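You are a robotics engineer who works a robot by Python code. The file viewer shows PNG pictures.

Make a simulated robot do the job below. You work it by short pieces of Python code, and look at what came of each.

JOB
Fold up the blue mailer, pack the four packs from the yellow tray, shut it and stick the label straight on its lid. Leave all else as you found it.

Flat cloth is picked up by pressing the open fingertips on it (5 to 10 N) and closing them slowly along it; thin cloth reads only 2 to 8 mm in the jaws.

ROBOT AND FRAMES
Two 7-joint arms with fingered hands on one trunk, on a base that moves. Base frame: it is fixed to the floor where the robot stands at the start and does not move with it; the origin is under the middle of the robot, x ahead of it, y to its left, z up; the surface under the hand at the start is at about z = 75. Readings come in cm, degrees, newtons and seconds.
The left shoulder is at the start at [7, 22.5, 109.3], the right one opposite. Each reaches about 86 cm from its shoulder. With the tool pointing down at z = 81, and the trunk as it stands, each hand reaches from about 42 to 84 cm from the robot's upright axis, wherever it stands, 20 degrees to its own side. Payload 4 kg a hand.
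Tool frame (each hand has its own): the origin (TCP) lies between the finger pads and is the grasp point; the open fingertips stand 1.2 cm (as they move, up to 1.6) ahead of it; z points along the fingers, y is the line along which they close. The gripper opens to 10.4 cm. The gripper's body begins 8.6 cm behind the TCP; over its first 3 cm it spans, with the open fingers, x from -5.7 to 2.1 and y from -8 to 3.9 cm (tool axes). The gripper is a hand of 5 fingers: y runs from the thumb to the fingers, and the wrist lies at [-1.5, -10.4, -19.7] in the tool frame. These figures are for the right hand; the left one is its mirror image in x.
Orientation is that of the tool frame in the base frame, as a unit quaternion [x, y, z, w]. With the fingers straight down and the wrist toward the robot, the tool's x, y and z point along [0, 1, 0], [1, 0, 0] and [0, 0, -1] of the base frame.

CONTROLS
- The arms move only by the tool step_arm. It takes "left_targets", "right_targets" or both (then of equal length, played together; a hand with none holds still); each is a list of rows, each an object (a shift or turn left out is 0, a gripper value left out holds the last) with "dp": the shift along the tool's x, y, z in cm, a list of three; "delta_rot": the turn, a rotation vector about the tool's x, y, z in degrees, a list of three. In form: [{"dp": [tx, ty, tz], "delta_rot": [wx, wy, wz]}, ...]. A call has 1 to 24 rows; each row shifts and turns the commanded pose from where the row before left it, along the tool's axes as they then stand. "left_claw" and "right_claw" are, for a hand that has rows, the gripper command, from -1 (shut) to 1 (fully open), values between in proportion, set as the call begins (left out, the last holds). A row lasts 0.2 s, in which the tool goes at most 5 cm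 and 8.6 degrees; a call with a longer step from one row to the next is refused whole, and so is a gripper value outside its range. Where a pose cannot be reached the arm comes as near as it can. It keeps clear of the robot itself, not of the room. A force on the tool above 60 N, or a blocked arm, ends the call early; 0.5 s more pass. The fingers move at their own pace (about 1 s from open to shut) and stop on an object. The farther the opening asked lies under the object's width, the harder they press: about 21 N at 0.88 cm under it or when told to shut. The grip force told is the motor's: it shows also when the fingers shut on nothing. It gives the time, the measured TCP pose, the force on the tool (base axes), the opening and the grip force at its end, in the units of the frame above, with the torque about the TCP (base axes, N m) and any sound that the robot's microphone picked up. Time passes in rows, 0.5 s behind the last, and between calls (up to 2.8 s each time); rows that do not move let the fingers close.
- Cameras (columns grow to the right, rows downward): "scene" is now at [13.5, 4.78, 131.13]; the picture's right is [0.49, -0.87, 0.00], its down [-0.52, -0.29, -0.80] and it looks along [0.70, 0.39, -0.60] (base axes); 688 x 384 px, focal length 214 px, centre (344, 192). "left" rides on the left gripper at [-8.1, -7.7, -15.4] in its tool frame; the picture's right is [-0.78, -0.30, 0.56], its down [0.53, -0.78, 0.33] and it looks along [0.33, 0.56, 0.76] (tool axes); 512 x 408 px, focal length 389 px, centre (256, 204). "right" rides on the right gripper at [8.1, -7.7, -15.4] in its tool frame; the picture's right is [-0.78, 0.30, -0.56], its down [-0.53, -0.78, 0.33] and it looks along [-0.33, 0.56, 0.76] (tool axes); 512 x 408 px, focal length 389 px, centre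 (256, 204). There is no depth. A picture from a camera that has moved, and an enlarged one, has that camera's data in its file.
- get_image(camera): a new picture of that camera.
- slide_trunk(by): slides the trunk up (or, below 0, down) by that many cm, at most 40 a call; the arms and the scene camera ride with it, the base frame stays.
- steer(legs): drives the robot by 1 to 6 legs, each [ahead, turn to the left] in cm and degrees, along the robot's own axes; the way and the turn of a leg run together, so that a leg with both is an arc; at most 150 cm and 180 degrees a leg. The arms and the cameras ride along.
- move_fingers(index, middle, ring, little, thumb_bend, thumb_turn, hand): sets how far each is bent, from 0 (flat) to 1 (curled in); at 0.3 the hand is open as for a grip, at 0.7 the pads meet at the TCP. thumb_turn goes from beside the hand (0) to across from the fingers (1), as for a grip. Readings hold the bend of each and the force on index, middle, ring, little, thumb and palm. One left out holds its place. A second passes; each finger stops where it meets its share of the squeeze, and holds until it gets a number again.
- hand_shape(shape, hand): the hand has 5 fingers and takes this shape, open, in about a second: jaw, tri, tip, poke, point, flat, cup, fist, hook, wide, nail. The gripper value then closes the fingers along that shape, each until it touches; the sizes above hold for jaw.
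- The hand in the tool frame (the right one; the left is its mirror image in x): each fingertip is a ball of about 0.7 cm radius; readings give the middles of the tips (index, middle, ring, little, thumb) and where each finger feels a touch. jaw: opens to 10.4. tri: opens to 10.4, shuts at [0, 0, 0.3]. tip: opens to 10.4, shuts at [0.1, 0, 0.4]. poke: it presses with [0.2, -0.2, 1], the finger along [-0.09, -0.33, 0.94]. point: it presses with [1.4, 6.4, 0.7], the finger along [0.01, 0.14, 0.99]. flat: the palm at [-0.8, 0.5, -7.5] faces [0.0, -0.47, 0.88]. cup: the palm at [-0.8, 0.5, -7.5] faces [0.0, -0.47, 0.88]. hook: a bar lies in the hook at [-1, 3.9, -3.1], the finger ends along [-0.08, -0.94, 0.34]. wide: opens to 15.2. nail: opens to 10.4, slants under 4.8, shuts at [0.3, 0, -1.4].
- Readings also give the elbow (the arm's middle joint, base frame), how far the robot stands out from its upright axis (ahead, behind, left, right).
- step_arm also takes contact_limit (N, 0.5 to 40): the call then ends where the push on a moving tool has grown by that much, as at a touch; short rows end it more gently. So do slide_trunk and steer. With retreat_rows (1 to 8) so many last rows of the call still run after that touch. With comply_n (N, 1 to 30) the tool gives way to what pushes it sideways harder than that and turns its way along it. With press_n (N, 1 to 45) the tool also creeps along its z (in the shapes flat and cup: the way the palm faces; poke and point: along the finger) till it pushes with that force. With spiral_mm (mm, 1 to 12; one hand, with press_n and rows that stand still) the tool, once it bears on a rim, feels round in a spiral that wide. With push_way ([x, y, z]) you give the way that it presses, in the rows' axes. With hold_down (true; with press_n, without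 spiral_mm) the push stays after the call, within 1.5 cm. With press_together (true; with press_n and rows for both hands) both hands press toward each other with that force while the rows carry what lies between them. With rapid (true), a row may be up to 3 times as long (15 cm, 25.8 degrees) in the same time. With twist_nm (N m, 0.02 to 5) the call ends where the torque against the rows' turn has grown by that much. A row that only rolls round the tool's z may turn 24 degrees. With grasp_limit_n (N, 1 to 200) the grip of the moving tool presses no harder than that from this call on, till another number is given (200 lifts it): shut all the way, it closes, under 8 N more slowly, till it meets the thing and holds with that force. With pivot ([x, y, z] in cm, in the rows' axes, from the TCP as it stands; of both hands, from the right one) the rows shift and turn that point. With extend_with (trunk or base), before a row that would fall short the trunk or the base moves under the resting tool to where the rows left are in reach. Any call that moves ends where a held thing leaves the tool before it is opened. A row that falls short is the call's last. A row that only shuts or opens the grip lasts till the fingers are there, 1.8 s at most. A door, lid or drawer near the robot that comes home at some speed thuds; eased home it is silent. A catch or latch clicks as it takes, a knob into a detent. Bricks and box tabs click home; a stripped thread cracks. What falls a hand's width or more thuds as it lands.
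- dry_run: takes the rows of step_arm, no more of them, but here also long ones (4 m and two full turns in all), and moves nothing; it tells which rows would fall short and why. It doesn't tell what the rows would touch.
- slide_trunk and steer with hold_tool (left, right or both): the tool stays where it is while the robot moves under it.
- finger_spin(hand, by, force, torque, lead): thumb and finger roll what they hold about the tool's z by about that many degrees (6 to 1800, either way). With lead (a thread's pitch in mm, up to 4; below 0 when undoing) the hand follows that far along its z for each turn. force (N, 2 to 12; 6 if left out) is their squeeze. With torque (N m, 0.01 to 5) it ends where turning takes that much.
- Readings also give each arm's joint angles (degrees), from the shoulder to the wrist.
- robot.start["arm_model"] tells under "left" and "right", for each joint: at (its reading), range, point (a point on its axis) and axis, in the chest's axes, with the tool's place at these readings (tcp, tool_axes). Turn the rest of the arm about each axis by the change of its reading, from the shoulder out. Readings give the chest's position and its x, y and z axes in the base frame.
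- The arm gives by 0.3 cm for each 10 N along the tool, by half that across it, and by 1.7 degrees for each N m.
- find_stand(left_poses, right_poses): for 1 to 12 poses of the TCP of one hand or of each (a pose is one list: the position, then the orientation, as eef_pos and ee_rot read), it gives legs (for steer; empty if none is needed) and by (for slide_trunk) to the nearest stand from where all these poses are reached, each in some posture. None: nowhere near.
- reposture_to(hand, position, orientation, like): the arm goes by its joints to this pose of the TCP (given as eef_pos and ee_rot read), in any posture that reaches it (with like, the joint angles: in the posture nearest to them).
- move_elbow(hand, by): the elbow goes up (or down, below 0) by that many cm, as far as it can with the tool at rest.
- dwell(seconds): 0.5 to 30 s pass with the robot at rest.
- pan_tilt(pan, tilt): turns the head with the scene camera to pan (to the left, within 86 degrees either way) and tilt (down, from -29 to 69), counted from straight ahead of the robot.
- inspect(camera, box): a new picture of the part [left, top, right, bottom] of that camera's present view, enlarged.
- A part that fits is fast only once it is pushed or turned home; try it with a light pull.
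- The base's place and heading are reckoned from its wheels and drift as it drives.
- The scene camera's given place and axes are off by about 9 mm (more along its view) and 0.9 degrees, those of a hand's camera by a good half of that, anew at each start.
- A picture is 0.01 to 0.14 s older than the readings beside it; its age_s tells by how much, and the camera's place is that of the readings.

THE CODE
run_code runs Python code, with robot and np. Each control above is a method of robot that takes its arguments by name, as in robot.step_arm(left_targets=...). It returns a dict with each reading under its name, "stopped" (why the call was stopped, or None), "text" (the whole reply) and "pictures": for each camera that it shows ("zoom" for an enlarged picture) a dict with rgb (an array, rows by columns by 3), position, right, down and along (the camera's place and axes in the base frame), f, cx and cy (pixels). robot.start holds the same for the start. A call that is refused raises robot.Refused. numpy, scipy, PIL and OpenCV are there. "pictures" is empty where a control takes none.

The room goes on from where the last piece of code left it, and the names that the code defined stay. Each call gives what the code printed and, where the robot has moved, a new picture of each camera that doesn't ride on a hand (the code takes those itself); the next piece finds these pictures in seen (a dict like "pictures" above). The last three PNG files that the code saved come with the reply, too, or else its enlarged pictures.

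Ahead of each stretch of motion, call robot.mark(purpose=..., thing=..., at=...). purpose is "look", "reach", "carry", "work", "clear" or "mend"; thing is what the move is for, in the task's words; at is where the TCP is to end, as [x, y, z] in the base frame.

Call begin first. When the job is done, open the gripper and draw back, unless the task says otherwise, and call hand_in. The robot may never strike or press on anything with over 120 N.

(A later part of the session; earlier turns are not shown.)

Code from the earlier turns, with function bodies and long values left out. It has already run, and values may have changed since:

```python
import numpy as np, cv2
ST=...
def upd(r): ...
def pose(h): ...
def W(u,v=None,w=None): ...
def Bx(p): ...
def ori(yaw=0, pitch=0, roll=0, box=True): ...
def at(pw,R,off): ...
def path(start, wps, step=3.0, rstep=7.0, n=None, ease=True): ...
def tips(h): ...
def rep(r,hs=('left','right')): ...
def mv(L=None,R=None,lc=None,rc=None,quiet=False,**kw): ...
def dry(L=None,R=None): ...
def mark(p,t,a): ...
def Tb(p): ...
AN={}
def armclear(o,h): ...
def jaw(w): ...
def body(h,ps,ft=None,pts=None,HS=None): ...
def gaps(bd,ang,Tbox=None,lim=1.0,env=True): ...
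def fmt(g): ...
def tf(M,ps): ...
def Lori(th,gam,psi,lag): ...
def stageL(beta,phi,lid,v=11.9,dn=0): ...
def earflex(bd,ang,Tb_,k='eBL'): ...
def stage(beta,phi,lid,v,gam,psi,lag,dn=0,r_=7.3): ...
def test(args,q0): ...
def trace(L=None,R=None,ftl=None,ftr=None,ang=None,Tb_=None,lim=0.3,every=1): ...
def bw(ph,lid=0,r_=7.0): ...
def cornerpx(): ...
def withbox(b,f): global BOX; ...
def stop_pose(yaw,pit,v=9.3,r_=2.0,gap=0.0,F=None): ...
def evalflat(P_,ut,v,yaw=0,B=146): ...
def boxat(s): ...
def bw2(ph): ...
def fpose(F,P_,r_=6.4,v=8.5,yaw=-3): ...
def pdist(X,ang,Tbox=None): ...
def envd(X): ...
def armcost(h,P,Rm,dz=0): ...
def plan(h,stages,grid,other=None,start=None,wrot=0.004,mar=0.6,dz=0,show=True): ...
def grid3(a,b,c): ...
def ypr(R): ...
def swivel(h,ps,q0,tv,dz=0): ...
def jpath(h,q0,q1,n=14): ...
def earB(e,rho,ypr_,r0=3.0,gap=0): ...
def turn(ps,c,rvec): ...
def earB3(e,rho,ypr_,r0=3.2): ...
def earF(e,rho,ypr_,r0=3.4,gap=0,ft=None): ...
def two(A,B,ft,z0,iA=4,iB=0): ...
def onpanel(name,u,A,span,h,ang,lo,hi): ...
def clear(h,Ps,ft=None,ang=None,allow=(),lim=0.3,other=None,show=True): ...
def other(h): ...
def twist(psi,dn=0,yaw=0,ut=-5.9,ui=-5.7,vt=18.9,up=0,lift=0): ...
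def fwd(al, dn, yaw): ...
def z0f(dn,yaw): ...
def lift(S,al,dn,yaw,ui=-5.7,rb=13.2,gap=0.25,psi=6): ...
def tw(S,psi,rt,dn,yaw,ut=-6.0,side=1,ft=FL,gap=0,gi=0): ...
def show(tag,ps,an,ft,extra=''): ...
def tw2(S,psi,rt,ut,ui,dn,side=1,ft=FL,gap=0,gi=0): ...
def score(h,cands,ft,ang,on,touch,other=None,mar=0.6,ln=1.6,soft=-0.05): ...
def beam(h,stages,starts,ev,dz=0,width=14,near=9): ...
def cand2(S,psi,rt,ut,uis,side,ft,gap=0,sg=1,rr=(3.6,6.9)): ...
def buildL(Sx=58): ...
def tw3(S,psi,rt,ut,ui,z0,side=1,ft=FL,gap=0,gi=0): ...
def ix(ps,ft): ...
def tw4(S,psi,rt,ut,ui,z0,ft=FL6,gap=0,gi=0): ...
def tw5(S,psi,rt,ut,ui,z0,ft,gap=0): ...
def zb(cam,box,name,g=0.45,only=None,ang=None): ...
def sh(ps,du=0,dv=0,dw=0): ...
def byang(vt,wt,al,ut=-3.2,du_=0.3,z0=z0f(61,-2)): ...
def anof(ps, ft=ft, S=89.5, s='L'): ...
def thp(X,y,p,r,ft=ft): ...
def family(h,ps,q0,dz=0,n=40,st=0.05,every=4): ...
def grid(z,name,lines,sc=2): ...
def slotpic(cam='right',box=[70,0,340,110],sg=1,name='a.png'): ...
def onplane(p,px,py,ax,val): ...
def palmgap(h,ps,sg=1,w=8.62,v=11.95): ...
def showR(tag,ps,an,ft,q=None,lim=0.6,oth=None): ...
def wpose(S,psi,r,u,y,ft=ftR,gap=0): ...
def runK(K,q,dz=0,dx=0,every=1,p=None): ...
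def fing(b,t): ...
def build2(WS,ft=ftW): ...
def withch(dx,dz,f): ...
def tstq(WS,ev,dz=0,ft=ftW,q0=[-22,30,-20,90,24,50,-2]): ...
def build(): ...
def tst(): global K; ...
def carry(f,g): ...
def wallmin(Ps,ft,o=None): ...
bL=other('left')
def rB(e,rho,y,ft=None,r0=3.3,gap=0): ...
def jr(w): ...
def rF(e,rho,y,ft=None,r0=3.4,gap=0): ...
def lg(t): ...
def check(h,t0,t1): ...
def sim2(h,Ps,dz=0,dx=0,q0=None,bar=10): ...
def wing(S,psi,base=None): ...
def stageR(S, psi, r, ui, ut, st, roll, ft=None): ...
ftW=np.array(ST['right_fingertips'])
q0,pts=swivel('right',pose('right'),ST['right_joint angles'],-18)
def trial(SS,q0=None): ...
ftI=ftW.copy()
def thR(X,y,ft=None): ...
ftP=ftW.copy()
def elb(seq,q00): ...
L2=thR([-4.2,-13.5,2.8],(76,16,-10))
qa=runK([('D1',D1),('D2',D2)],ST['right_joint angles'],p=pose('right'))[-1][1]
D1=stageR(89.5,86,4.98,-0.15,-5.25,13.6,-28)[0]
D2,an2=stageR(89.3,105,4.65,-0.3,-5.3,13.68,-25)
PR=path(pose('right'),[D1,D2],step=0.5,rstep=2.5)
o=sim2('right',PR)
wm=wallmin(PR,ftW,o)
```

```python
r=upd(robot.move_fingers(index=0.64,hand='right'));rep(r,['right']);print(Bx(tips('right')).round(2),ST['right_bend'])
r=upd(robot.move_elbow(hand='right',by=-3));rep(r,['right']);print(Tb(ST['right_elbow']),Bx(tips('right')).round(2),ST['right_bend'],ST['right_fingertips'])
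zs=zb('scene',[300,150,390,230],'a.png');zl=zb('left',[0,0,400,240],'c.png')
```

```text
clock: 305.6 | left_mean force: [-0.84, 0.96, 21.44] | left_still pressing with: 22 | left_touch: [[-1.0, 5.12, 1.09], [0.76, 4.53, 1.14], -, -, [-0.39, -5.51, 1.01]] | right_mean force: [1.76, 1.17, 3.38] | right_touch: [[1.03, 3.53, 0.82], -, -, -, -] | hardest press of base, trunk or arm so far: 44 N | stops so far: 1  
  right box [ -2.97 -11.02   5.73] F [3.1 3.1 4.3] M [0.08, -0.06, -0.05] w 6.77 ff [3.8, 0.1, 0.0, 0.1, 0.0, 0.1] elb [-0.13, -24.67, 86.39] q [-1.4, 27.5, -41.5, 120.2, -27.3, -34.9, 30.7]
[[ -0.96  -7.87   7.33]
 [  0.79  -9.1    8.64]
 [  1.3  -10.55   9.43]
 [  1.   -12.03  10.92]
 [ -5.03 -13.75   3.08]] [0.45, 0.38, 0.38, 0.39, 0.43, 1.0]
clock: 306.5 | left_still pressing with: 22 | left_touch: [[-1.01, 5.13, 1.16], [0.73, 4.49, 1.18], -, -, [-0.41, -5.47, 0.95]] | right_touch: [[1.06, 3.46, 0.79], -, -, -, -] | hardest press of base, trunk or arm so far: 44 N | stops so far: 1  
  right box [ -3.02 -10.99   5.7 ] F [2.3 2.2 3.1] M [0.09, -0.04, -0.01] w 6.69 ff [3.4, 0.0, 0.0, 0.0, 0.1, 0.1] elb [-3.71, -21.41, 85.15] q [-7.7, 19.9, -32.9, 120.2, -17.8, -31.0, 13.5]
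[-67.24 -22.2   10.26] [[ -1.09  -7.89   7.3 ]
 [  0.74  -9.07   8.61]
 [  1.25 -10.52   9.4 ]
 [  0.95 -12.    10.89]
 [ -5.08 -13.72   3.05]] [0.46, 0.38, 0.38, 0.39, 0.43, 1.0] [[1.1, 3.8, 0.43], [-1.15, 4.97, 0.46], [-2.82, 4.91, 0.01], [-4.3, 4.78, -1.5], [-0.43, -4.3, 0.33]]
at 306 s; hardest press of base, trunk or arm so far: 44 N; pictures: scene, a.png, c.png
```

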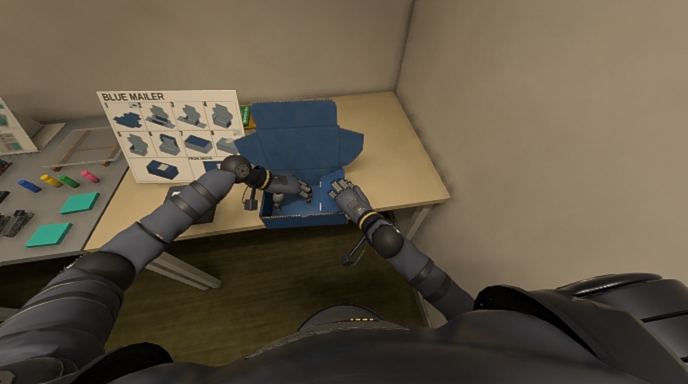

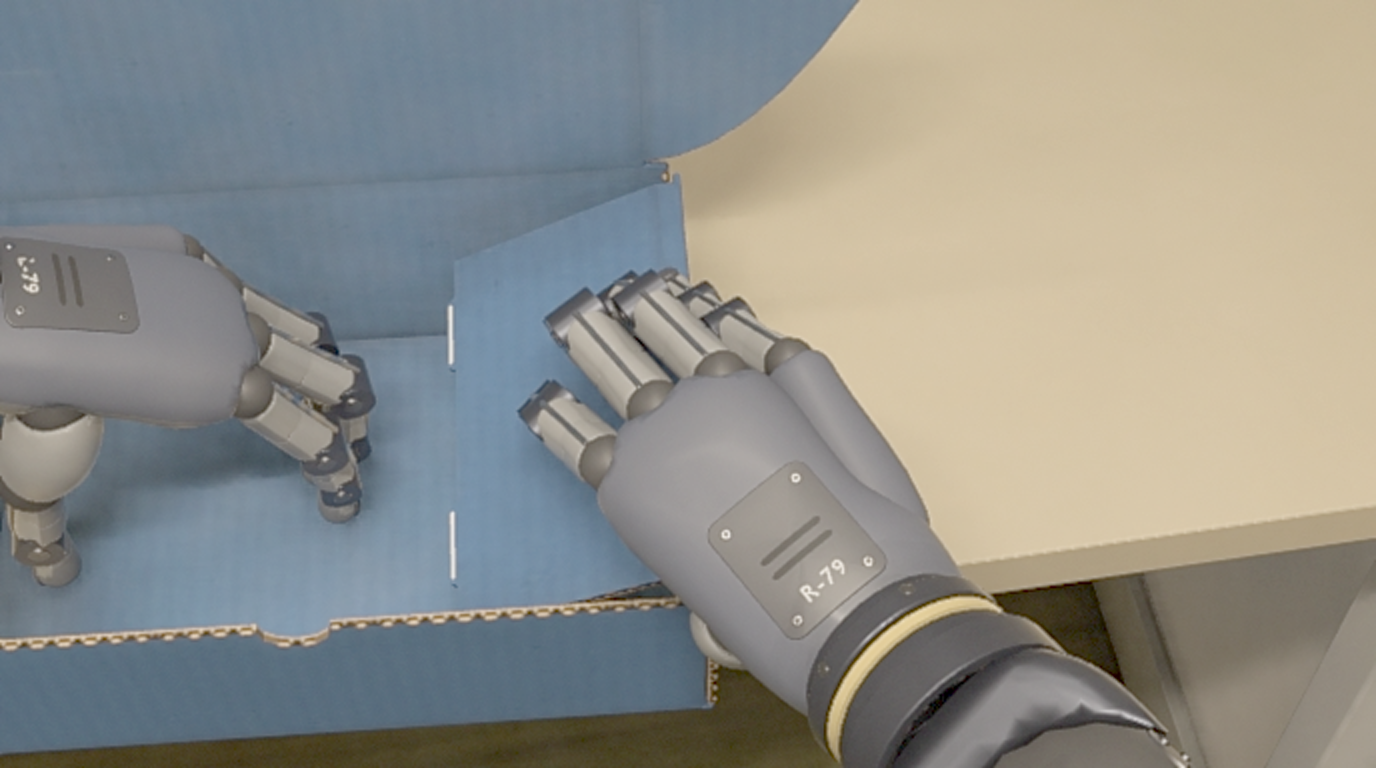

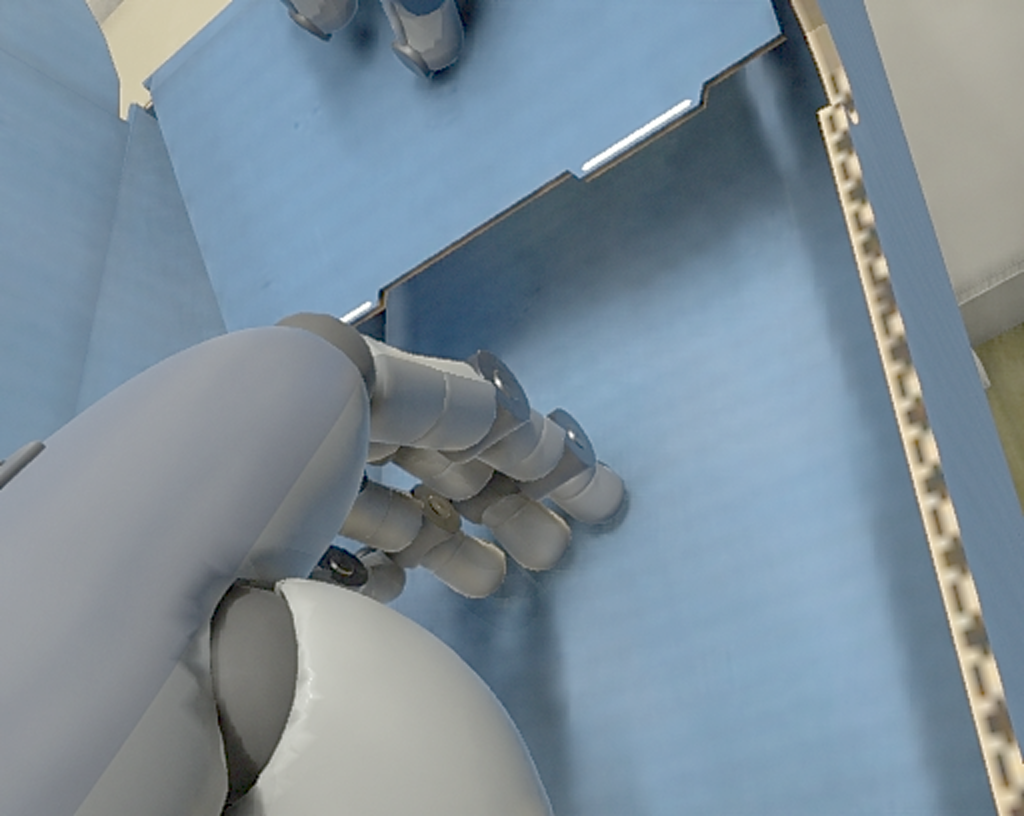

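```python
ftW=np.array(ST['right_fingertips']);ftW[0,0]=0.8
def anR(ps,ft):
    an,th,r_=anof(ps,ft,s='R');an.update(eBR=89,eFR=89);return an,'th%.0f r%.1f'%(th,r_)
ftI=ftW.copy();ftI[:3,1]=[1.0,0.5,0.2];ftI[:3,2]=[0.2,0.1,-0.3]
def seqtest(seq,q00=None):
    Kx=[(str(y),thR(X,y,f),f) for X,y,f in seq]
    for (n,ps,f),(_,q_,e,er,o) in zip(Kx,runK([k[:2] for k in Kx],q00 or ST['right_joint angles'],p=pose('right'))):
        an,t=anR(ps,f);showR(t,ps,an,f,o[-1],lim=0.35,oth=bL)
    return Kx
seqtest([([-5.0,-13.65,3.9],(46,24,-22),ftW),([-4.8,-13.6,4.2],(50,14,-22),ftW),([-4.5,-13.6,3.7],(60,12,-22),ftI),([-4.2,-13.5,2.8],(72,14,-18),ftI),([-4.2,-13.3,1.6],(76,14,12),ftI)]);print()
seqtest([([-5.0,-13.65,3.7],(46,24,-18),ftW),([-4.8,-13.6,3.8],(50,14,-14),ftW),([-4.5,-13.6,3.4],(60,12,-12),ftI),([-4.2,-13.5,2.8],(72,14,-8),ftI),([-4.2,-13.3,1.6],(76,14,12),ftI)]);
```

```text
th210 r4.9 th [ -5.  -13.7   3.9] ix [-0.5 -7.4  6.7] [ 46.  24. -22.] q[3, 21, -39, 122, -9, -50, 7] el[-62, -23, 10] e0.0 F/thumb:0.1 eFR/thumb:-0.1 SR/thenar:0.1 SR/thumb:-0.6 spR/thenar:0.1 spR/thumb:-0.6 inR/index:0.1 inR/thenar:0.2 inR/thumb:-0.1 5.8
th216 r5.9 th [ -4.8 -13.6   4.2] ix [-0.5 -6.8  5.6] [ 50.  14. -22.] q[11, 21, -42, 120, 1, -62, 1] el[-58, -23, 11] e0.0 eFR/thumb:-0.1 SR/thumb:-0.6 spR/thumb:-0.6 inR/index:0.0 inR/thumb:-0.2 4.9
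th236 r5.2 th [ -4.5 -13.6   3.7] ix [-2.9 -8.5  4.5] [ 60.  12. -22.] q[15, 26, -44, 119, 13, -58, -6] el[-56, -25, 13] e0.0 eFR/thumb:-0.2 SR/thenar:0.1 SR/thumb:-0.7 spR/thenar:0.1 spR/thumb:-0.7 inR/index:0.1 inR/middle:-0.8 inR/ring:-0.8 inR/thenar:0.2 inR/thumb:-0.2 6.0
th238 r5.9 th [ -4.2 -13.5   2.8] ix [-3.7 -8.2  3.8] [ 72.  14. -18.] q[20, 34, -47, 115, 35, -48, -18] el[-54, -29, 16] e0.0 eFR/thenar:0.1 eFR/thumb:0.0 SR/thenar:-0.4 SR/thumb:-0.2 spR/thenar:-0.4 spR/thumb:-0.2 inR/index:0.1 inR/middle:-0.7 inR/ring:-0.6 inR/thenar:0.1 WALL/forearm:0.2 5.2
th240 r6.4 th [ -4.2 -13.3   1.6] ix [-4.1 -8.1  3.3] [76. 14. 12.] q[33, 32, -48, 93, 84, -57, -39] el[-48, -28, 18] e0.0 eFR/thumb:0.1 SR/thenar:0.1 SR/thumb:-0.1 spR/thenar:0.1 inR/index:0.0 inR/middle:-0.6 inR/ring:-0.7 WALL/forearm:1.0 4.0

th212 r4.9 th [ -5.  -13.7   3.7] ix [-0.5 -7.4  6.6] [ 46.  24. -18.] q[4, 24, -39, 121, -3, -49, 9] el[-61, -24, 11] e0.0 eFR/thumb:0.1 SR/thenar:0.1 SR/thumb:-0.4 spR/thenar:0.2 spR/thumb:-0.4 inR/index:0.0 inR/thumb:0.2 5.8
th218 r6.0 th [ -4.8 -13.6   3.8] ix [-0.6 -6.8  5.4] [ 50.  14. -14.] q[14, 26, -42, 119, 13, -60, 4] el[-56, -25, 13] e0.0 eFR/thumb:0.2 SR/thumb:-0.3 spR/thumb:-0.3 inR/index:0.0 inR/middle:0.3 inR/ring:0.3 inR/thumb:0.1 5.0
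th236 r5.3 th [ -4.5 -13.6   3.4] ix [-3.  -8.5  4.4] [ 60.  12. -12.] q[20, 30, -44, 116, 29, -56, -5] el[-54, -27, 15] e0.0 eFR/thumb:0.1 SR/thenar:0.3 SR/thumb:-0.3 spR/thenar:0.3 spR/thumb:-0.3 inR/index:0.0 inR/middle:-0.5 inR/ring:-0.7 inR/thumb:0.3 WALL/forearm:2.1 6.1
th236 r5.7 th [ -4.2 -13.5   2.8] ix [-3.8 -8.2  4. ] [72. 14. -8.] q[25, 35, -47, 110, 52, -49, -22] el[-52, -30, 17] e0.0 eFR/thumb:0.3 SR/thenar:0.2 SR/thumb:0.1 spR/thenar:0.2 spR/thumb:0.1 inR/index:0.0 inR/middle:-0.7 inR/ring:-0.7 WALL/forearm:-0.4 5.0
th240 r6.4 th [ -4.2 -13.3   1.6] ix [-4.1 -8.1  3.3] [76. 14. 12.] q[32, 32, -48, 93, 84, -58, -39] el[-48, -28, 18] e0.0 eFR/thumb:0.1 SR/thenar:0.1 SR/thumb:-0.1 spR/thenar:0.1 inR/index:0.0 inR/middle:-0.6 inR/ring:-0.7 WALL/forearm:1.1 4.0
at 306 s; hardest press of base, trunk or arm so far: 44 N; pictures: none, as the robot has not moved
```

```python
anF=dict(wing(90,180),spR=70,inR=110,eBR=90,eFR=90)
def closed(ps,ft,s=11.15):
    # fingers closed till they meet the inner wall
    f=ft.copy()
    for i in range(3):
        for y in np.arange(5,-2.5,-0.05):
            f[i,1]=y;f[i,2]=np.interp(y,[-1.5,-0.6,0.7,1.8,5],[-1.4,-0.7,0,0.45,0.4])-(0.35 if i==2 else 0)
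            if -Bx(ps[0]+ps[1].apply(f[i]))[1]>s: break
    return f
for yw in(60,66):
  for pt,rl,w_ in((22,-10,2.8),(22,0,2.4),(20,10,1.8),(26,10,1.6),(18,20,2.0),(26,20,1.8)):
    ps=thR([-4.6,-13.45,w_],(yw,pt,rl));f=closed(ps,ftW);g=[x for x in gaps(body('right',ps,f),anF,lim=0.6) if x[0] in('spR','F','TABLE','base')]
    o=runK([('a',thR([-4.8,-13.7,3.3],((44+yw)/2,26,-16))),('b',thR([-4.6,-13.5,2.8],(yw,22,-10))),('c',ps)],ST['right_joint angles'],p=pose('right'))
    print(yw,pt,rl,w_,'y',f[:3,1].round(1),'tips',Bx(ps[0]+ps[1].apply(f))[:3][:,[0,2]].round(1).tolist(),fmt(g),'elb',[int(round(k[2][1])) for k in o])
```

```text
60 22 -10 2.8 y [-1.8 -0.6  0.4] tips [[-5.0, 5.1], [-2.7, 5.3], [-0.7, 5.7]] spR/thenar:0.3 spR/thumb:0.4 elb [-28, -31, -31]
60 22 0 2.4 y [-1.5 -0.6  0.4] tips [[-4.7, 5.0], [-2.5, 4.7], [-0.5, 4.9]]  elb [-28, -31, -33]
60 20 10 1.8 y [-1.4 -0.6  0.3] tips [[-4.4, 4.5], [-2.3, 3.9], [-0.4, 3.8]] spR/little:0.5 spR/ring:0.6 elb [-28, -31, -33]
60 26 10 1.6 y [-1.2 -0.4  0.4] tips [[-4.4, 4.5], [-2.3, 4.0], [-0.4, 4.0]] spR/little:0.4 spR/ring:0.2 elb [-28, -31, -34]
60 18 20 2.0 y [-1.3 -0.6  0.1] tips [[-4.0, 4.7], [-2.1, 3.8], [-0.3, 3.5]] spR/little:-0.2 spR/ring:0.2 elb [-28, -31, -32]
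60 26 20 1.8 y [-1.  -0.4  0.3] tips [[-4.1, 4.8], [-2.1, 4.1], [-0.3, 3.8]] spR/little:-0.2 spR/middle:0.6 spR/ring:-0.2 elb [-28, -31, -33]
66 22 -10 2.8 y [-1.7 -0.8  0. ] tips [[-5.2, 5.1], [-3.0, 5.3], [-1.2, 5.8]] spR/thenar:0.5 elb [-29, -33, -33]
66 22 0 2.4 y [-1.5 -0.8 -0. ] tips [[-4.9, 5.1], [-2.8, 4.8], [-1.0, 5.0]]  elb [-29, -33, -34]
66 20 10 1.8 y [-1.4 -0.8 -0.2] tips [[-4.6, 4.5], [-2.6, 4.0], [-0.8, 3.9]]  elb [-29, -33, -34]
66 26 10 1.6 y [-1.2 -0.6  0. ] tips [[-4.6, 4.5], [-2.6, 4.0], [-0.8, 4.0]] spR/ring:0.5 elb [-29, -33, -34]
66 18 20 2.0 y [-1.3 -0.8 -0.3] tips [[-4.3, 4.8], [-2.4, 3.9], [-0.7, 3.5]] spR/little:0.2 elb [-29, -33, -32]
66 26 20 1.8 y [-1.  -0.6 -0.1] tips [[-4.3, 4.8], [-2.4, 4.1], [-0.7, 3.8]] spR/little:0.2 spR/ring:0.2 elb [-29, -33, -33]
at 306 s; hardest press of base, trunk or arm so far: 44 N; pictures: none, as the robot has not moved
```

```python
seqA=[([-5.0,-14.0,3.8],(46,24,-20)),([-4.8,-14.1,3.9],(50,14,-18)),([-4.5,-13.9,3.5],(60,12,-16)),([-4.2,-13.6,2.8],(74,13,-10)),([-4.2,-13.3,1.6],(78,13,14))]
Kx=[(str(y),thR(X,y)) for X,y in seqA]
for dz in(0,-10,-18):
    qs=sim2('right',[pose('right')],dz=dz)[-1];print('dz',dz,'start',qs[0].round(0),Tb(qs[3][3]).round(0))
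    print('   ',[(int(round(e[1])),int(q_[5])) for n,q_,e,er,o in runK(Kx,qs[0],dz=dz,p=pose('right'))])
    qt,pts=swivel('right',pose('right'),qs[0],-21,dz)
    o=runK(Kx,qt,dz=dz,p=pose('right'));print('    tucked',[(int(round(e[1])),int(q_[5])) for n,q_,e,er,_ in o],o[-1][1].round(0))
    ql=sim2('left',[pose('left')],dz=dz)[-1];print('    left',ql[0].round(0),Tb(ql[3][3]).round(0))
```

```text
dz 0 start [ -7.  20. -33. 120. -18. -31.  14.] [-67. -22.  10.]
    [(-24, -49), (-24, -60), (-27, -57), (-30, -49), (-28, -61)]
    tucked [(-23, -49), (-23, -61), (-26, -58), (-29, -51), (-27, -63)] [ 32.  29. -44.  91.  84. -64. -41.]
    left [ 43.  36. -57.  90.  78. -61. -43.] [-44.  51.  22.]
dz -10 start [  2.  22. -34. 134.  -9. -51.  10.] [-62. -23.   1.]
    [(-23, -69), (-23, -79), (-24, -76), (-26, -71), (-25, -80)]
    tucked [(-21, -69), (-20, -81), (-22, -78), (-24, -75), (-23, -84)] [ 31.  21. -26. 100.  75. -85. -30.]
    left [ 51.  39. -54.  99.  81. -70. -34.] [-43.  52.  16.]
dz -18 start [ 14.  19. -33. 141.  -1. -69.   7.] [-56. -22.  -7.]
    [(-20, -86), (-20, -95), (-21, -92), (-22, -89), (-20, -96)]
    tucked [(-20, -86), (-20, -95), (-21, -92), (-22, -89), (-20, -96)] [ 37.  15. -19. 104.  75. -96. -21.]
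    left [ 59.  39. -51. 102.  86. -78. -28.] [-41.  52.  11.]
at 306 s; hardest press of base, trunk or arm so far: 44 N; pictures: none, as the robot has not moved
```

```python
b1=armclear(sim2('left',[pose('left')],dz=-13),'left');b2=armclear(sim2('right',[pose('right')],dz=-13),'right')
if min(b1.values())>3 and min(b2.values())>3:
    mark('work','right inner wall of the mailer: trunk down for elbow room',pose('right')[0])
    r=upd(robot.slide_trunk(by=-13,hold_tool='both'));rep(r);print(Tb(ST['right_elbow']),Bx(tips('right')).round(2),ST['right_bend'],ST['right_fingertips'],ypr(pose('right')[1]))
    zs=zb('scene',[270,120,400,220],'a.png');zl=zb('left',[0,0,400,240],'c.png')
```

```text
left clear {'wall': 60.7, 'table': 13.5, 'stand': 7.4, 'card': 19.4}
    right clear {'wall': 5.9, 'table': 18.8, 'stand': 48.4, 'card': 49.5}
clock: 309.2 | left_still pressing with: 22 | left_touch: [[-0.95, 5.14, 1.12], [0.77, 4.62, 1.11], -, -, [-0.4, -5.48, 1.06]] | right_touch: [[1.18, 2.7, 0.71], -, -, -, -] | hardest press of base, trunk or arm so far: 44 N | stops so far: 1  
  left box [-0.64  4.84  1.46] F [-0.3 -0.1 21.5] M [-0.28, -0.07, 0.05] w 7.96 ff [4.9, 9.0, 0.0, 0.1, 7.4, 0.0] elb [14.68, 55.53, 88.49] q [53.5, 39.2, -53.0, 100.7, 82.9, -73.3, -31.5]
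  right box [ -3.24 -11.17   5.71] F [2.3 2.4 2.4] M [0.05, -0.03, -0.02] w 6.11 ff [3.2, 0.0, 0.1, 0.0, 0.0, 0.1] elb [3.37, -20.96, 72.28] q [5.2, 20.5, -33.8, 137.5, -5.8, -57.9, 8.0]
[-60.15 -22.44  -2.61] [[ -1.85  -8.27   6.78]
 [  0.52  -9.24   8.61]
 [  1.04 -10.69   9.39]
 [  0.75 -12.17  10.88]
 [ -5.31 -13.91   3.07]] [0.51, 0.38, 0.38, 0.39, 0.43, 1.0] [[1.36, 3.07, 0.46], [-1.15, 4.97, 0.46], [-2.82, 4.91, 0.01], [-4.3, 4.78, -1.5], [-0.43, -4.3, 0.33]] [ 44.  36. -21.]
at 309 s; hardest press of base, trunk or arm so far: 44 N; pictures: scene, a.png, c.png
```

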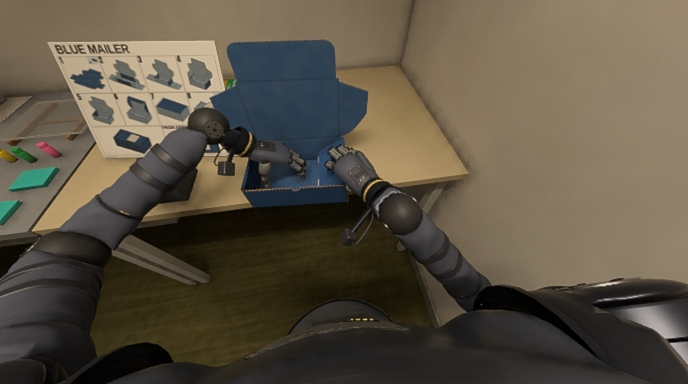

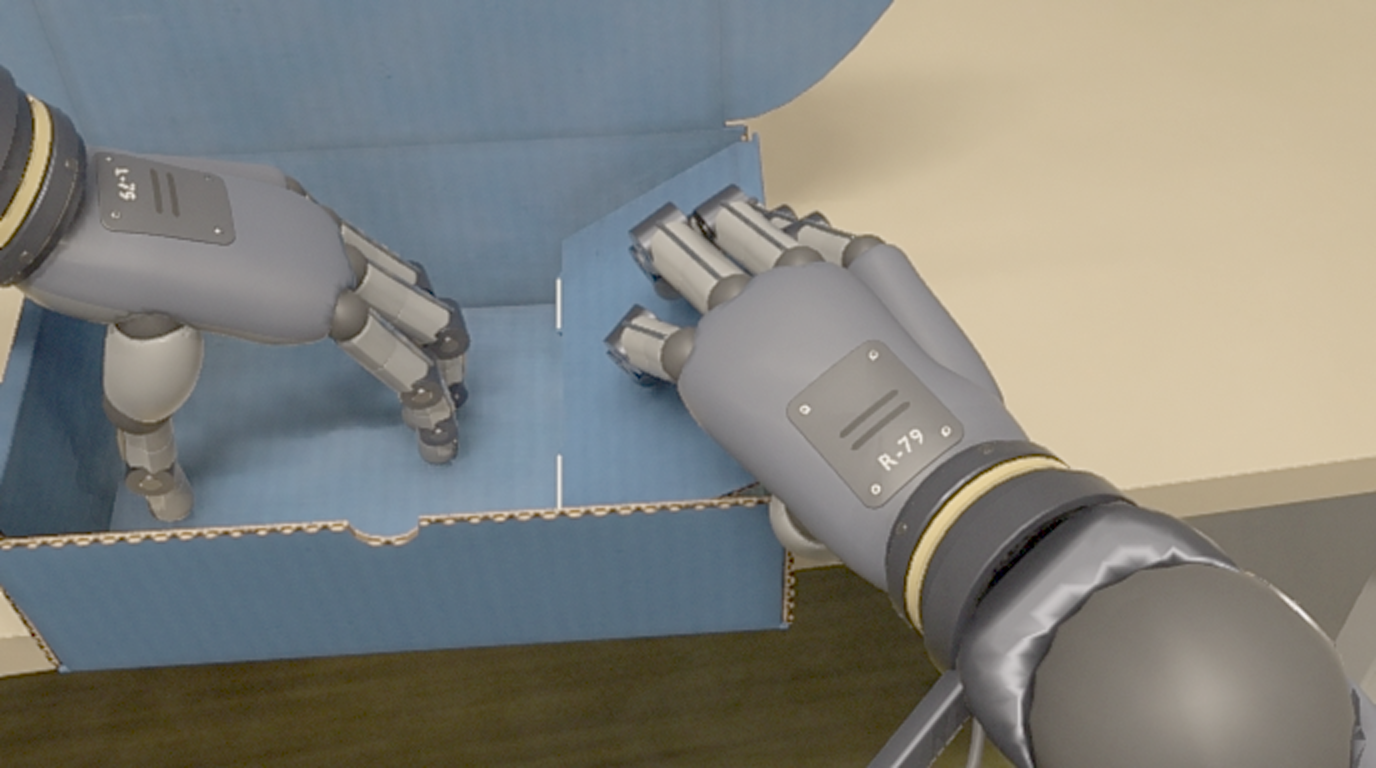

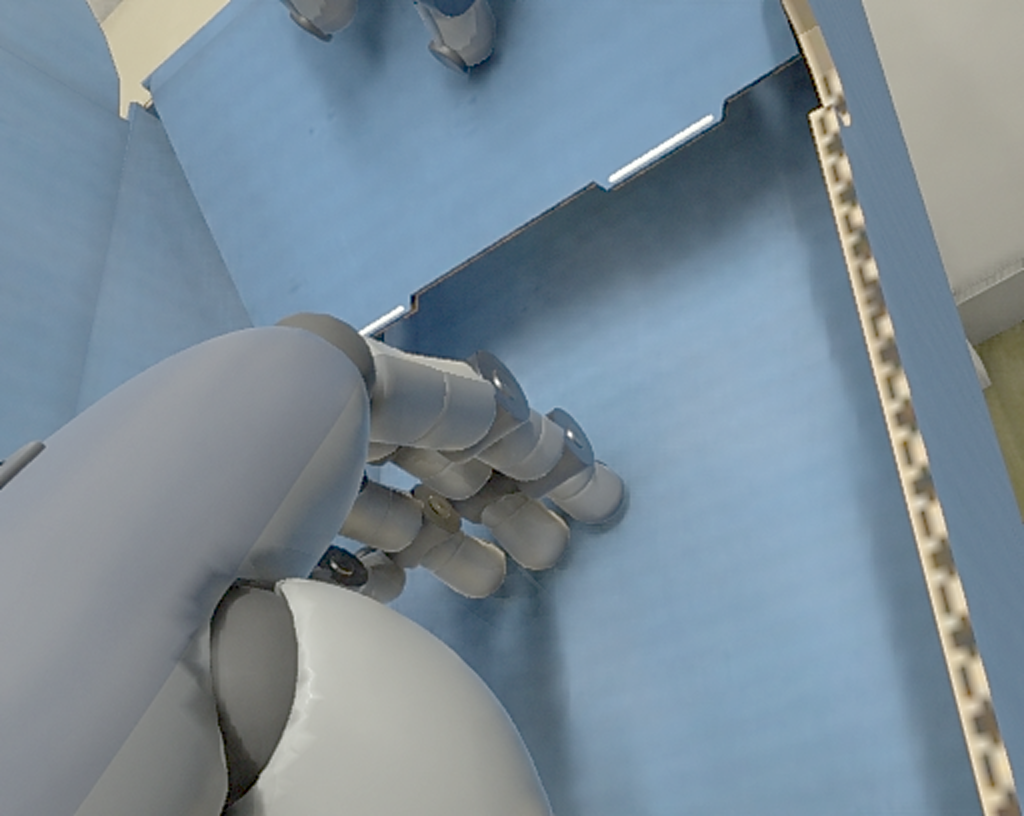

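```python
ftW=np.array(ST['right_fingertips']);ftW[0,0]=1.0
ftV=ftW.copy();ftV[4]=[-0.4,-2.8,0.1]
seq=[([-4.4,-13.3,3.9],(52,25,-18)),([-4.0,-13.35,3.3],(66,17,-12)),([-3.6,-13.45,2.6],(82,14,-5))]
Kx=[(str(y),thR(X,y,ftV)) for X,y in seq]
for (n,ps),(_,q_,e,er,o) in zip(Kx,runK(Kx,ST['right_joint angles'],p=pose('right'))):
    an,t=anR(ps,ftW);showR(t,ps,an,ftW,o[-1],lim=0.4,oth=other('left'))
PR=path(pose('right'),[k[1] for k in Kx],step=0.8,rstep=4);o=sim2('right',PR);wm=wallmin(PR,ftW,o);print(len(PR),wm.min())
if wm.min()>3 and dry(R=PR):
    mark('work','right inner wall of the mailer: roll it down',PR[-1][0])
    r=mv(R=PR,contact_limit=12);print(Tb(ST['right_elbow']),Bx(tips('right')).round(2),ST['right_fingertips'])
    zs=zb('scene',[270,120,400,220],'a.png');zl=zb('left',[0,0,400,240],'c.png');zr=zb('right',[0,100,400,400],'b.png')
```

```text
th224 r4.7 th [ -5.1 -14.4   3.1] ix [-1.9 -8.1  5.7] [ 52.  25. -18.] q[16, 26, -34, 135, 16, -68, 3] el[-55, -26, 0] e0.0 SR/thenar:0.4 inR/index:0.1 6.4
th228 r5.9 th [ -4.5 -14.6   2.7] ix [-2.8 -7.5  4.4] [ 66.  17. -12.] q[27, 32, -33, 127, 45, -69, -9] el[-50, -29, 4] e0.0 inR/index:-0.0 WALL/forearm:0.8 5.0
th234 r6.5 th [ -3.7 -14.8   2. ] ix [-4.1 -7.5  3.6] [82. 14. -5.] q[34, 33, -34, 116, 71, -71, -28] el[-48, -29, 6] e0.0 inR/index:0.0 WALL/forearm:0.2 4.4
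16 -0.8
at 309 s; hardest press of base, trunk or arm so far: 44 N; pictures: none, as the robot has not moved
```

```python
def t2(seq):
    Kx=[(str(y),thR(X,y,ftV)) for X,y in seq]
    for (n,ps),(_,q_,e,er,o) in zip(Kx,runK(Kx,ST['right_joint angles'],p=pose('right'))):
        an,t=anR(ps,ftW);showR(t,ps,an,ftW,o[-1],lim=0.4,oth=bL)
    PR=path(pose('right'),[k[1] for k in Kx],step=0.8,rstep=4);wm=wallmin(PR,ftW);print(len(PR),wm.min(),wm[-1]);return PR,wm
bL=other('left')
t2([([-4.4,-13.2,4.6],(45,22,-24)),([-4.2,-13.3,4.6],(50,10,-24)),([-3.9,-13.35,3.9],(64,7,-20)),([-3.6,-13.45,2.9],(78,9,-10))])
t2([([-4.4,-13.2,4.6],(44,22,-26)),([-4.2,-13.3,4.8],(47,8,-28)),([-3.9,-13.35,4.2],(60,3,-26)),([-3.6,-13.45,3.1],(75,6,-16))]);
```

```text
th224 r4.3 th [ -5.2 -14.2   3.9] ix [-1.1 -8.3  6. ] [ 45.  22. -24.] q[16, 16, -37, 136, -2, -80, 2] el[-54, -20, -2] e0.0 F/thumb:0.1 eFR/thumb:0.0 SR/thenar:0.1 SR/thumb:-0.4 spR/thenar:0.2 spR/thumb:-0.4 inR/index:0.0 inR/thenar:0.4 inR/thumb:0.2 6.6
th230 r5.3 th [ -5.  -14.5   4.1] ix [-1.3 -8.   4.7] [ 50.  10. -24.] q[25, 15, -37, 132, 9, -92, -4] el[-50, -19, 0] e0.0 eFR/thumb:0.2 SR/thumb:-0.3 spR/thumb:-0.3 inR/index:0.0 inR/thumb:0.1 5.3
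th232 r6.3 th [ -4.4 -14.7   3.5] ix [-2.4 -7.5  3.8] [ 64.   7. -20.] q[27, 18, -32, 128, 29, -89, -14] el[-49, -22, 1] e0.0 SR/thenar:0.2 SR/thumb:0.1 spR/thenar:0.2 spR/thumb:0.1 inR/index:0.1 4.2
th234 r6.8 th [ -3.8 -14.9   2.4] ix [-3.7 -7.4  3.2] [ 78.   9. -10.] q[28, 21, -26, 120, 54, -86, -27] el[-49, -23, 2] e0.0 inR/index:0.0 4.1
18 5.3 5.3
th224 r4.3 th [ -5.3 -14.2   3.9] ix [-1.  -8.4  5.9] [ 44.  22. -26.] q[16, 15, -39, 136, -6, -81, 2] el[-54, -19, -2] e0.0 F/thenar:0.2 F/thumb:-0.2 eFR/thenar:0.4 eFR/thumb:-0.2 SR/thenar:-0.1 SR/thumb:-0.7 spR/thenar:0.1 spR/thumb:-0.5 inR/index:0.1 inR/thenar:0.2 inR/thumb:-0.0 6.5
th232 r5.2 th [ -5.1 -14.5   4.4] ix [-0.9 -8.2  4.7] [ 47.   8. -28.] q[25, 11, -40, 131, 0, -96, -5] el[-49, -17, 0] e0.0 eFR/thumb:-0.0 SR/thumb:-0.5 spR/thumb:-0.5 inR/index:-0.0 inR/thumb:-0.2 5.4
th234 r6.4 th [ -4.5 -14.7   3.9] ix [-1.9 -7.7  3.6] [ 60.   3. -26.] q[27, 14, -36, 129, 16, -95, -14] el[-49, -19, 1] e0.0 eFR/thumb:-0.0 SR/thenar:0.1 SR/thumb:-0.5 spR/thenar:0.1 spR/thumb:-0.5 inR/index:-0.0 inR/thenar:0.2 inR/thumb:-0.0 4.1
th236 r7.0 th [ -3.9 -14.9   2.7] ix [-3.3 -7.4  3. ] [ 75.   6. -16.] q[26, 18, -27, 124, 42, -89, -27] el[-49, -21, 1] e0.0 SR/thenar:0.2 spR/thenar:0.2 inR/index:-0.0 4.0
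18 6.2 7.2
at 309 s; hardest press of base, trunk or arm so far: 44 N; pictures: none, as the robot has not moved
```

```python
PR,wm=t2([([-4.4,-13.55,4.5],(45,22,-22)),([-4.2,-13.65,4.4],(51,10,-22)),([-3.9,-13.55,3.7],(65,7,-18)),([-3.5,-13.45,2.7],(80,9,-7))])
if wm.min()>3 and dry(R=PR):
    mark('work','right inner wall of the mailer: roll it down',PR[-1][0])
    r=mv(R=PR,contact_limit=12);print(Tb(ST['right_elbow']),Bx(tips('right')).round(2),ST['right_fingertips'])
    zs=zb('scene',[270,120,400,220],'a.png');zl=zb('left',[0,0,400,240],'c.png');zr=zb('right',[0,100,400,400],'b.png')
```

```text
th228 r4.1 th [ -5.2 -14.6   3.8] ix [-1.1 -8.7  5.9] [ 45.  22. -22.] q[17, 18, -36, 136, 2, -79, 3] el[-54, -21, -1] e0.0 SR/thenar:0.2 SR/thumb:0.0 spR/thenar:0.3 spR/thumb:0.0 inR/index:0.1 6.9
th234 r5.2 th [ -5.  -14.8   3.9] ix [-1.4 -8.3  4.6] [ 51.  10. -22.] q[25, 17, -36, 132, 13, -91, -3] el[-50, -20, 0] e0.0 SR/thumb:-0.0 spR/thumb:-0.0 inR/index:0.1 5.6
th234 r6.3 th [ -4.4 -14.9   3.3] ix [-2.5 -7.7  3.6] [ 65.   7. -18.] q[27, 20, -32, 128, 33, -88, -14] el[-49, -23, 2] e0.0 SR/thenar:0.3 SR/thumb:0.3 spR/thenar:0.3 spR/thumb:0.3 inR/index:0.0 4.3
th236 r6.9 th [ -3.7 -14.9   2.2] ix [-3.8 -7.4  3.1] [80.  9. -7.] q[30, 22, -26, 117, 59, -86, -28] el[-48, -24, 3] e0.0 inR/index:0.0 4.0
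18 4.8 4.8
dry: every row is in reach
clock: 313.1 | left_still pressing with: 22 | left_touch: [[-0.94, 5.21, 1.09], [0.74, 4.6, 1.04], -, -, [-0.3, -5.49, 1.01]] | right_touch: [[1.16, 0.48, 0.15], -, -, -, -] | right joints allow a turn about the tool's z of: [100.0, -180.0] | hardest press of base, trunk or arm so far: 44 N | stops so far: 1  
  right box [ -3.29 -10.47   3.12] F [0.8 2.  1. ] M [-0.02, -0.01, 0.0] w 4.03 ff [2.1, 0.1, 0.1, 0.1, 0.0, 0.1] elb [16.09, -20.82, 77.7] q [29.8, 21.8, -26.5, 116.8, 58.4, -85.7, -28.1]
[-47.48 -23.55   2.81] [[ -4.34  -9.18   3.1 ]
 [ -1.23  -5.81   3.58]
 [  0.32  -6.25   4.21]
 [  1.52  -6.86   5.85]
 [ -3.58 -14.7    2.19]] [[1.28, 1.07, 0.04], [-1.15, 4.97, 0.46], [-2.82, 4.91, 0.01], [-4.3, 4.78, -1.5], [-0.43, -4.3, 0.33]]
at 313 s; hardest press of base, trunk or arm so far: 44 N; pictures: scene, a.png, c.png, b.png
```

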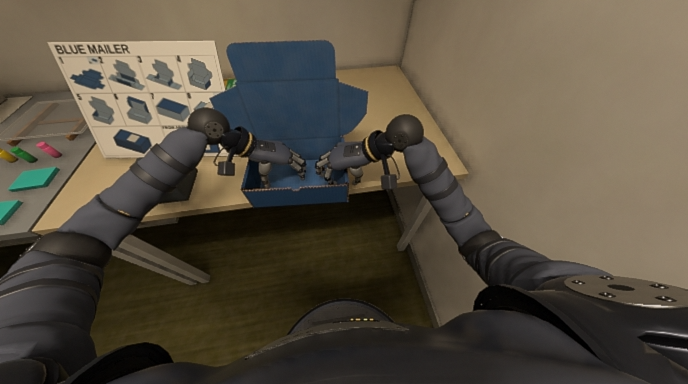

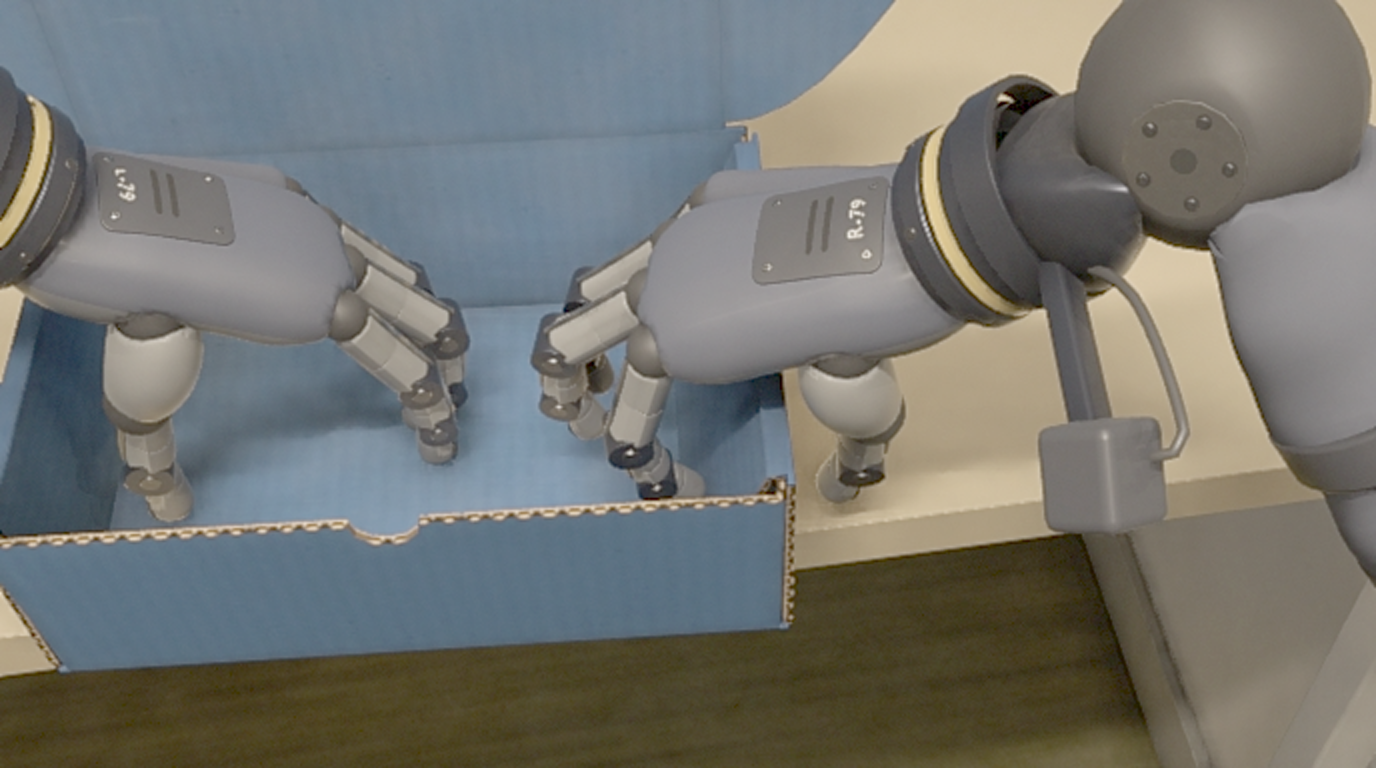

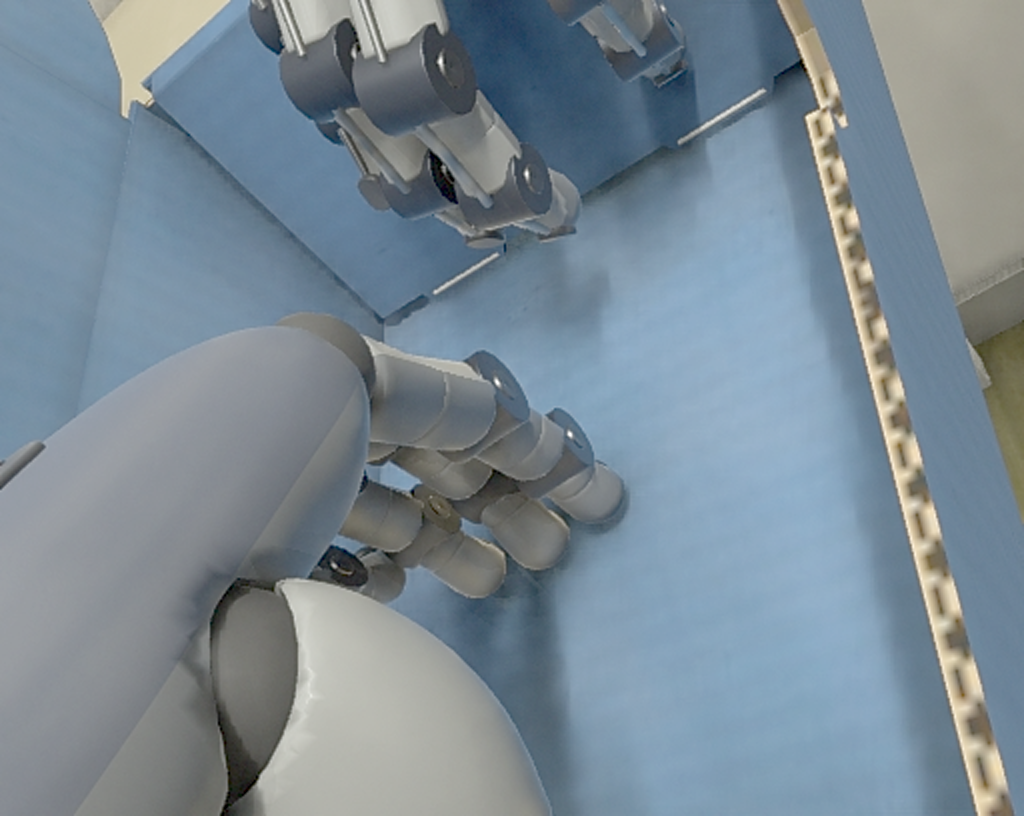

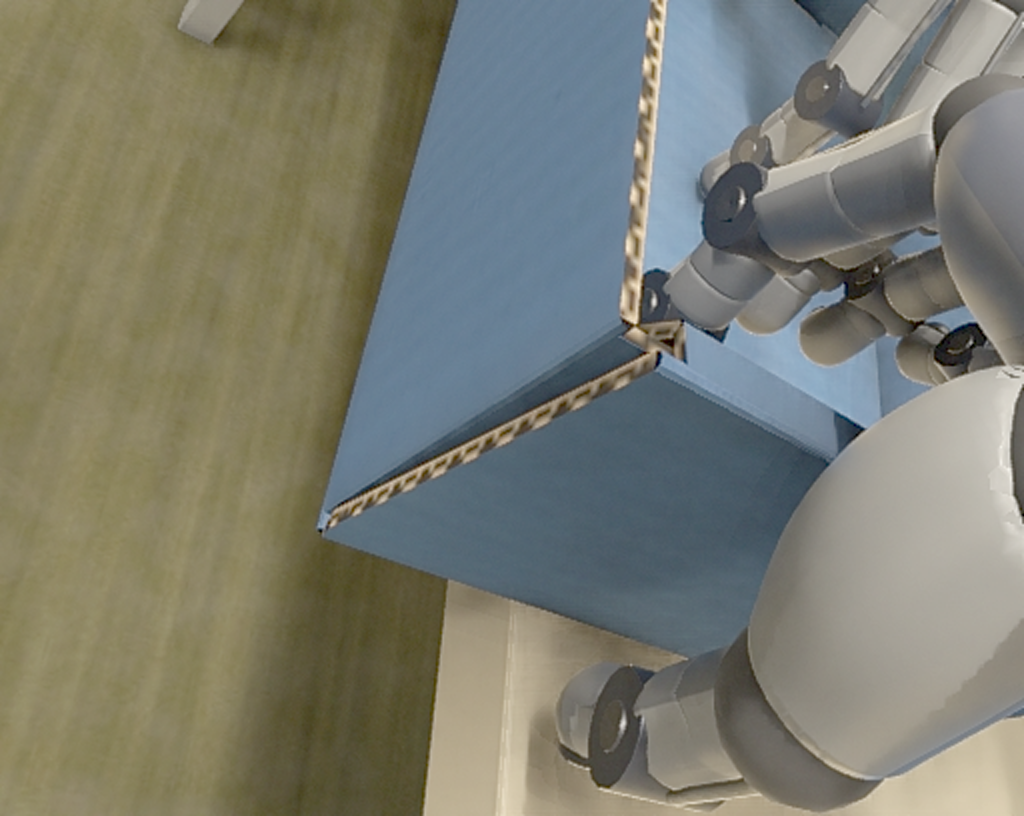

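```python
mark('work','right inner wall of the mailer: press it out against the ears',pose('right')[0])
r=upd(robot.move_fingers(index=1.0,middle=1.0,ring=1.0,little=0.55,thumb_bend=0.55,hand='right'));rep(r,['right']);print(Bx(tips('right')).round(2),ST['right_bend'],ST['right_fingertips'])
z=zb('left',[130,0,330,160],'c.png',g=0.35);grid(z,'c.png',[([u0,-v,.16],[u1,-v,.16],(255,255,0) if v<11.5 else (255,0,0)) for v in(10,11,11.73,12.18) for u0,u1 in((-8,-6.3),(-2,2),(6.3,8))]);zr=zb('right',[100,100,400,400],'b.png')
```

```text
clock: 314.3 | left_mean force: [0.77, -0.44, 21.81] | left_still pressing with: 22 | left_touch: [[-0.96, 5.2, 1.17], [0.78, 4.59, 1.13], -, -, [-0.37, -5.46, 1.0]] | right_mean force: [-0.64, 3.02, 0.73] | right_touch: [[0.65, 0.23, 0.03], -, [-2.93, 0.62, -0.32], -, [-0.09, -2.25, 0.34]] | hardest press of base, trunk or arm so far: 44 N | stops so far: 1  
  right box [ -3.4  -10.39   3.11] F [-0.3  2.3  0.9] M [-0.1, -0.06, 0.11] w 2.08 ff [8.8, 0.0, 3.2, 0.0, 9.7, 0.0] elb [16.09, -20.82, 77.7] q [29.8, 21.8, -26.6, 116.8, 58.3, -85.8, -28.0]
[[ -3.93  -9.71   3.29]
 [ -2.37  -9.59   3.85]
 [ -0.52  -9.85   4.12]
 [  1.59  -7.09   5.68]
 [ -3.71 -13.21   2.49]] [0.72, 0.71, 0.7, 0.42, 0.55, 1.0] [[0.63, 0.6, -0.17], [-0.93, 1.07, -0.47], [-2.82, 1.19, -0.49], [-4.52, 4.48, -1.36], [-0.17, -2.89, 0.21]]
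at 314 s; hardest press of base, trunk or arm so far: 44 N; pictures: scene, c.png, b.png
```

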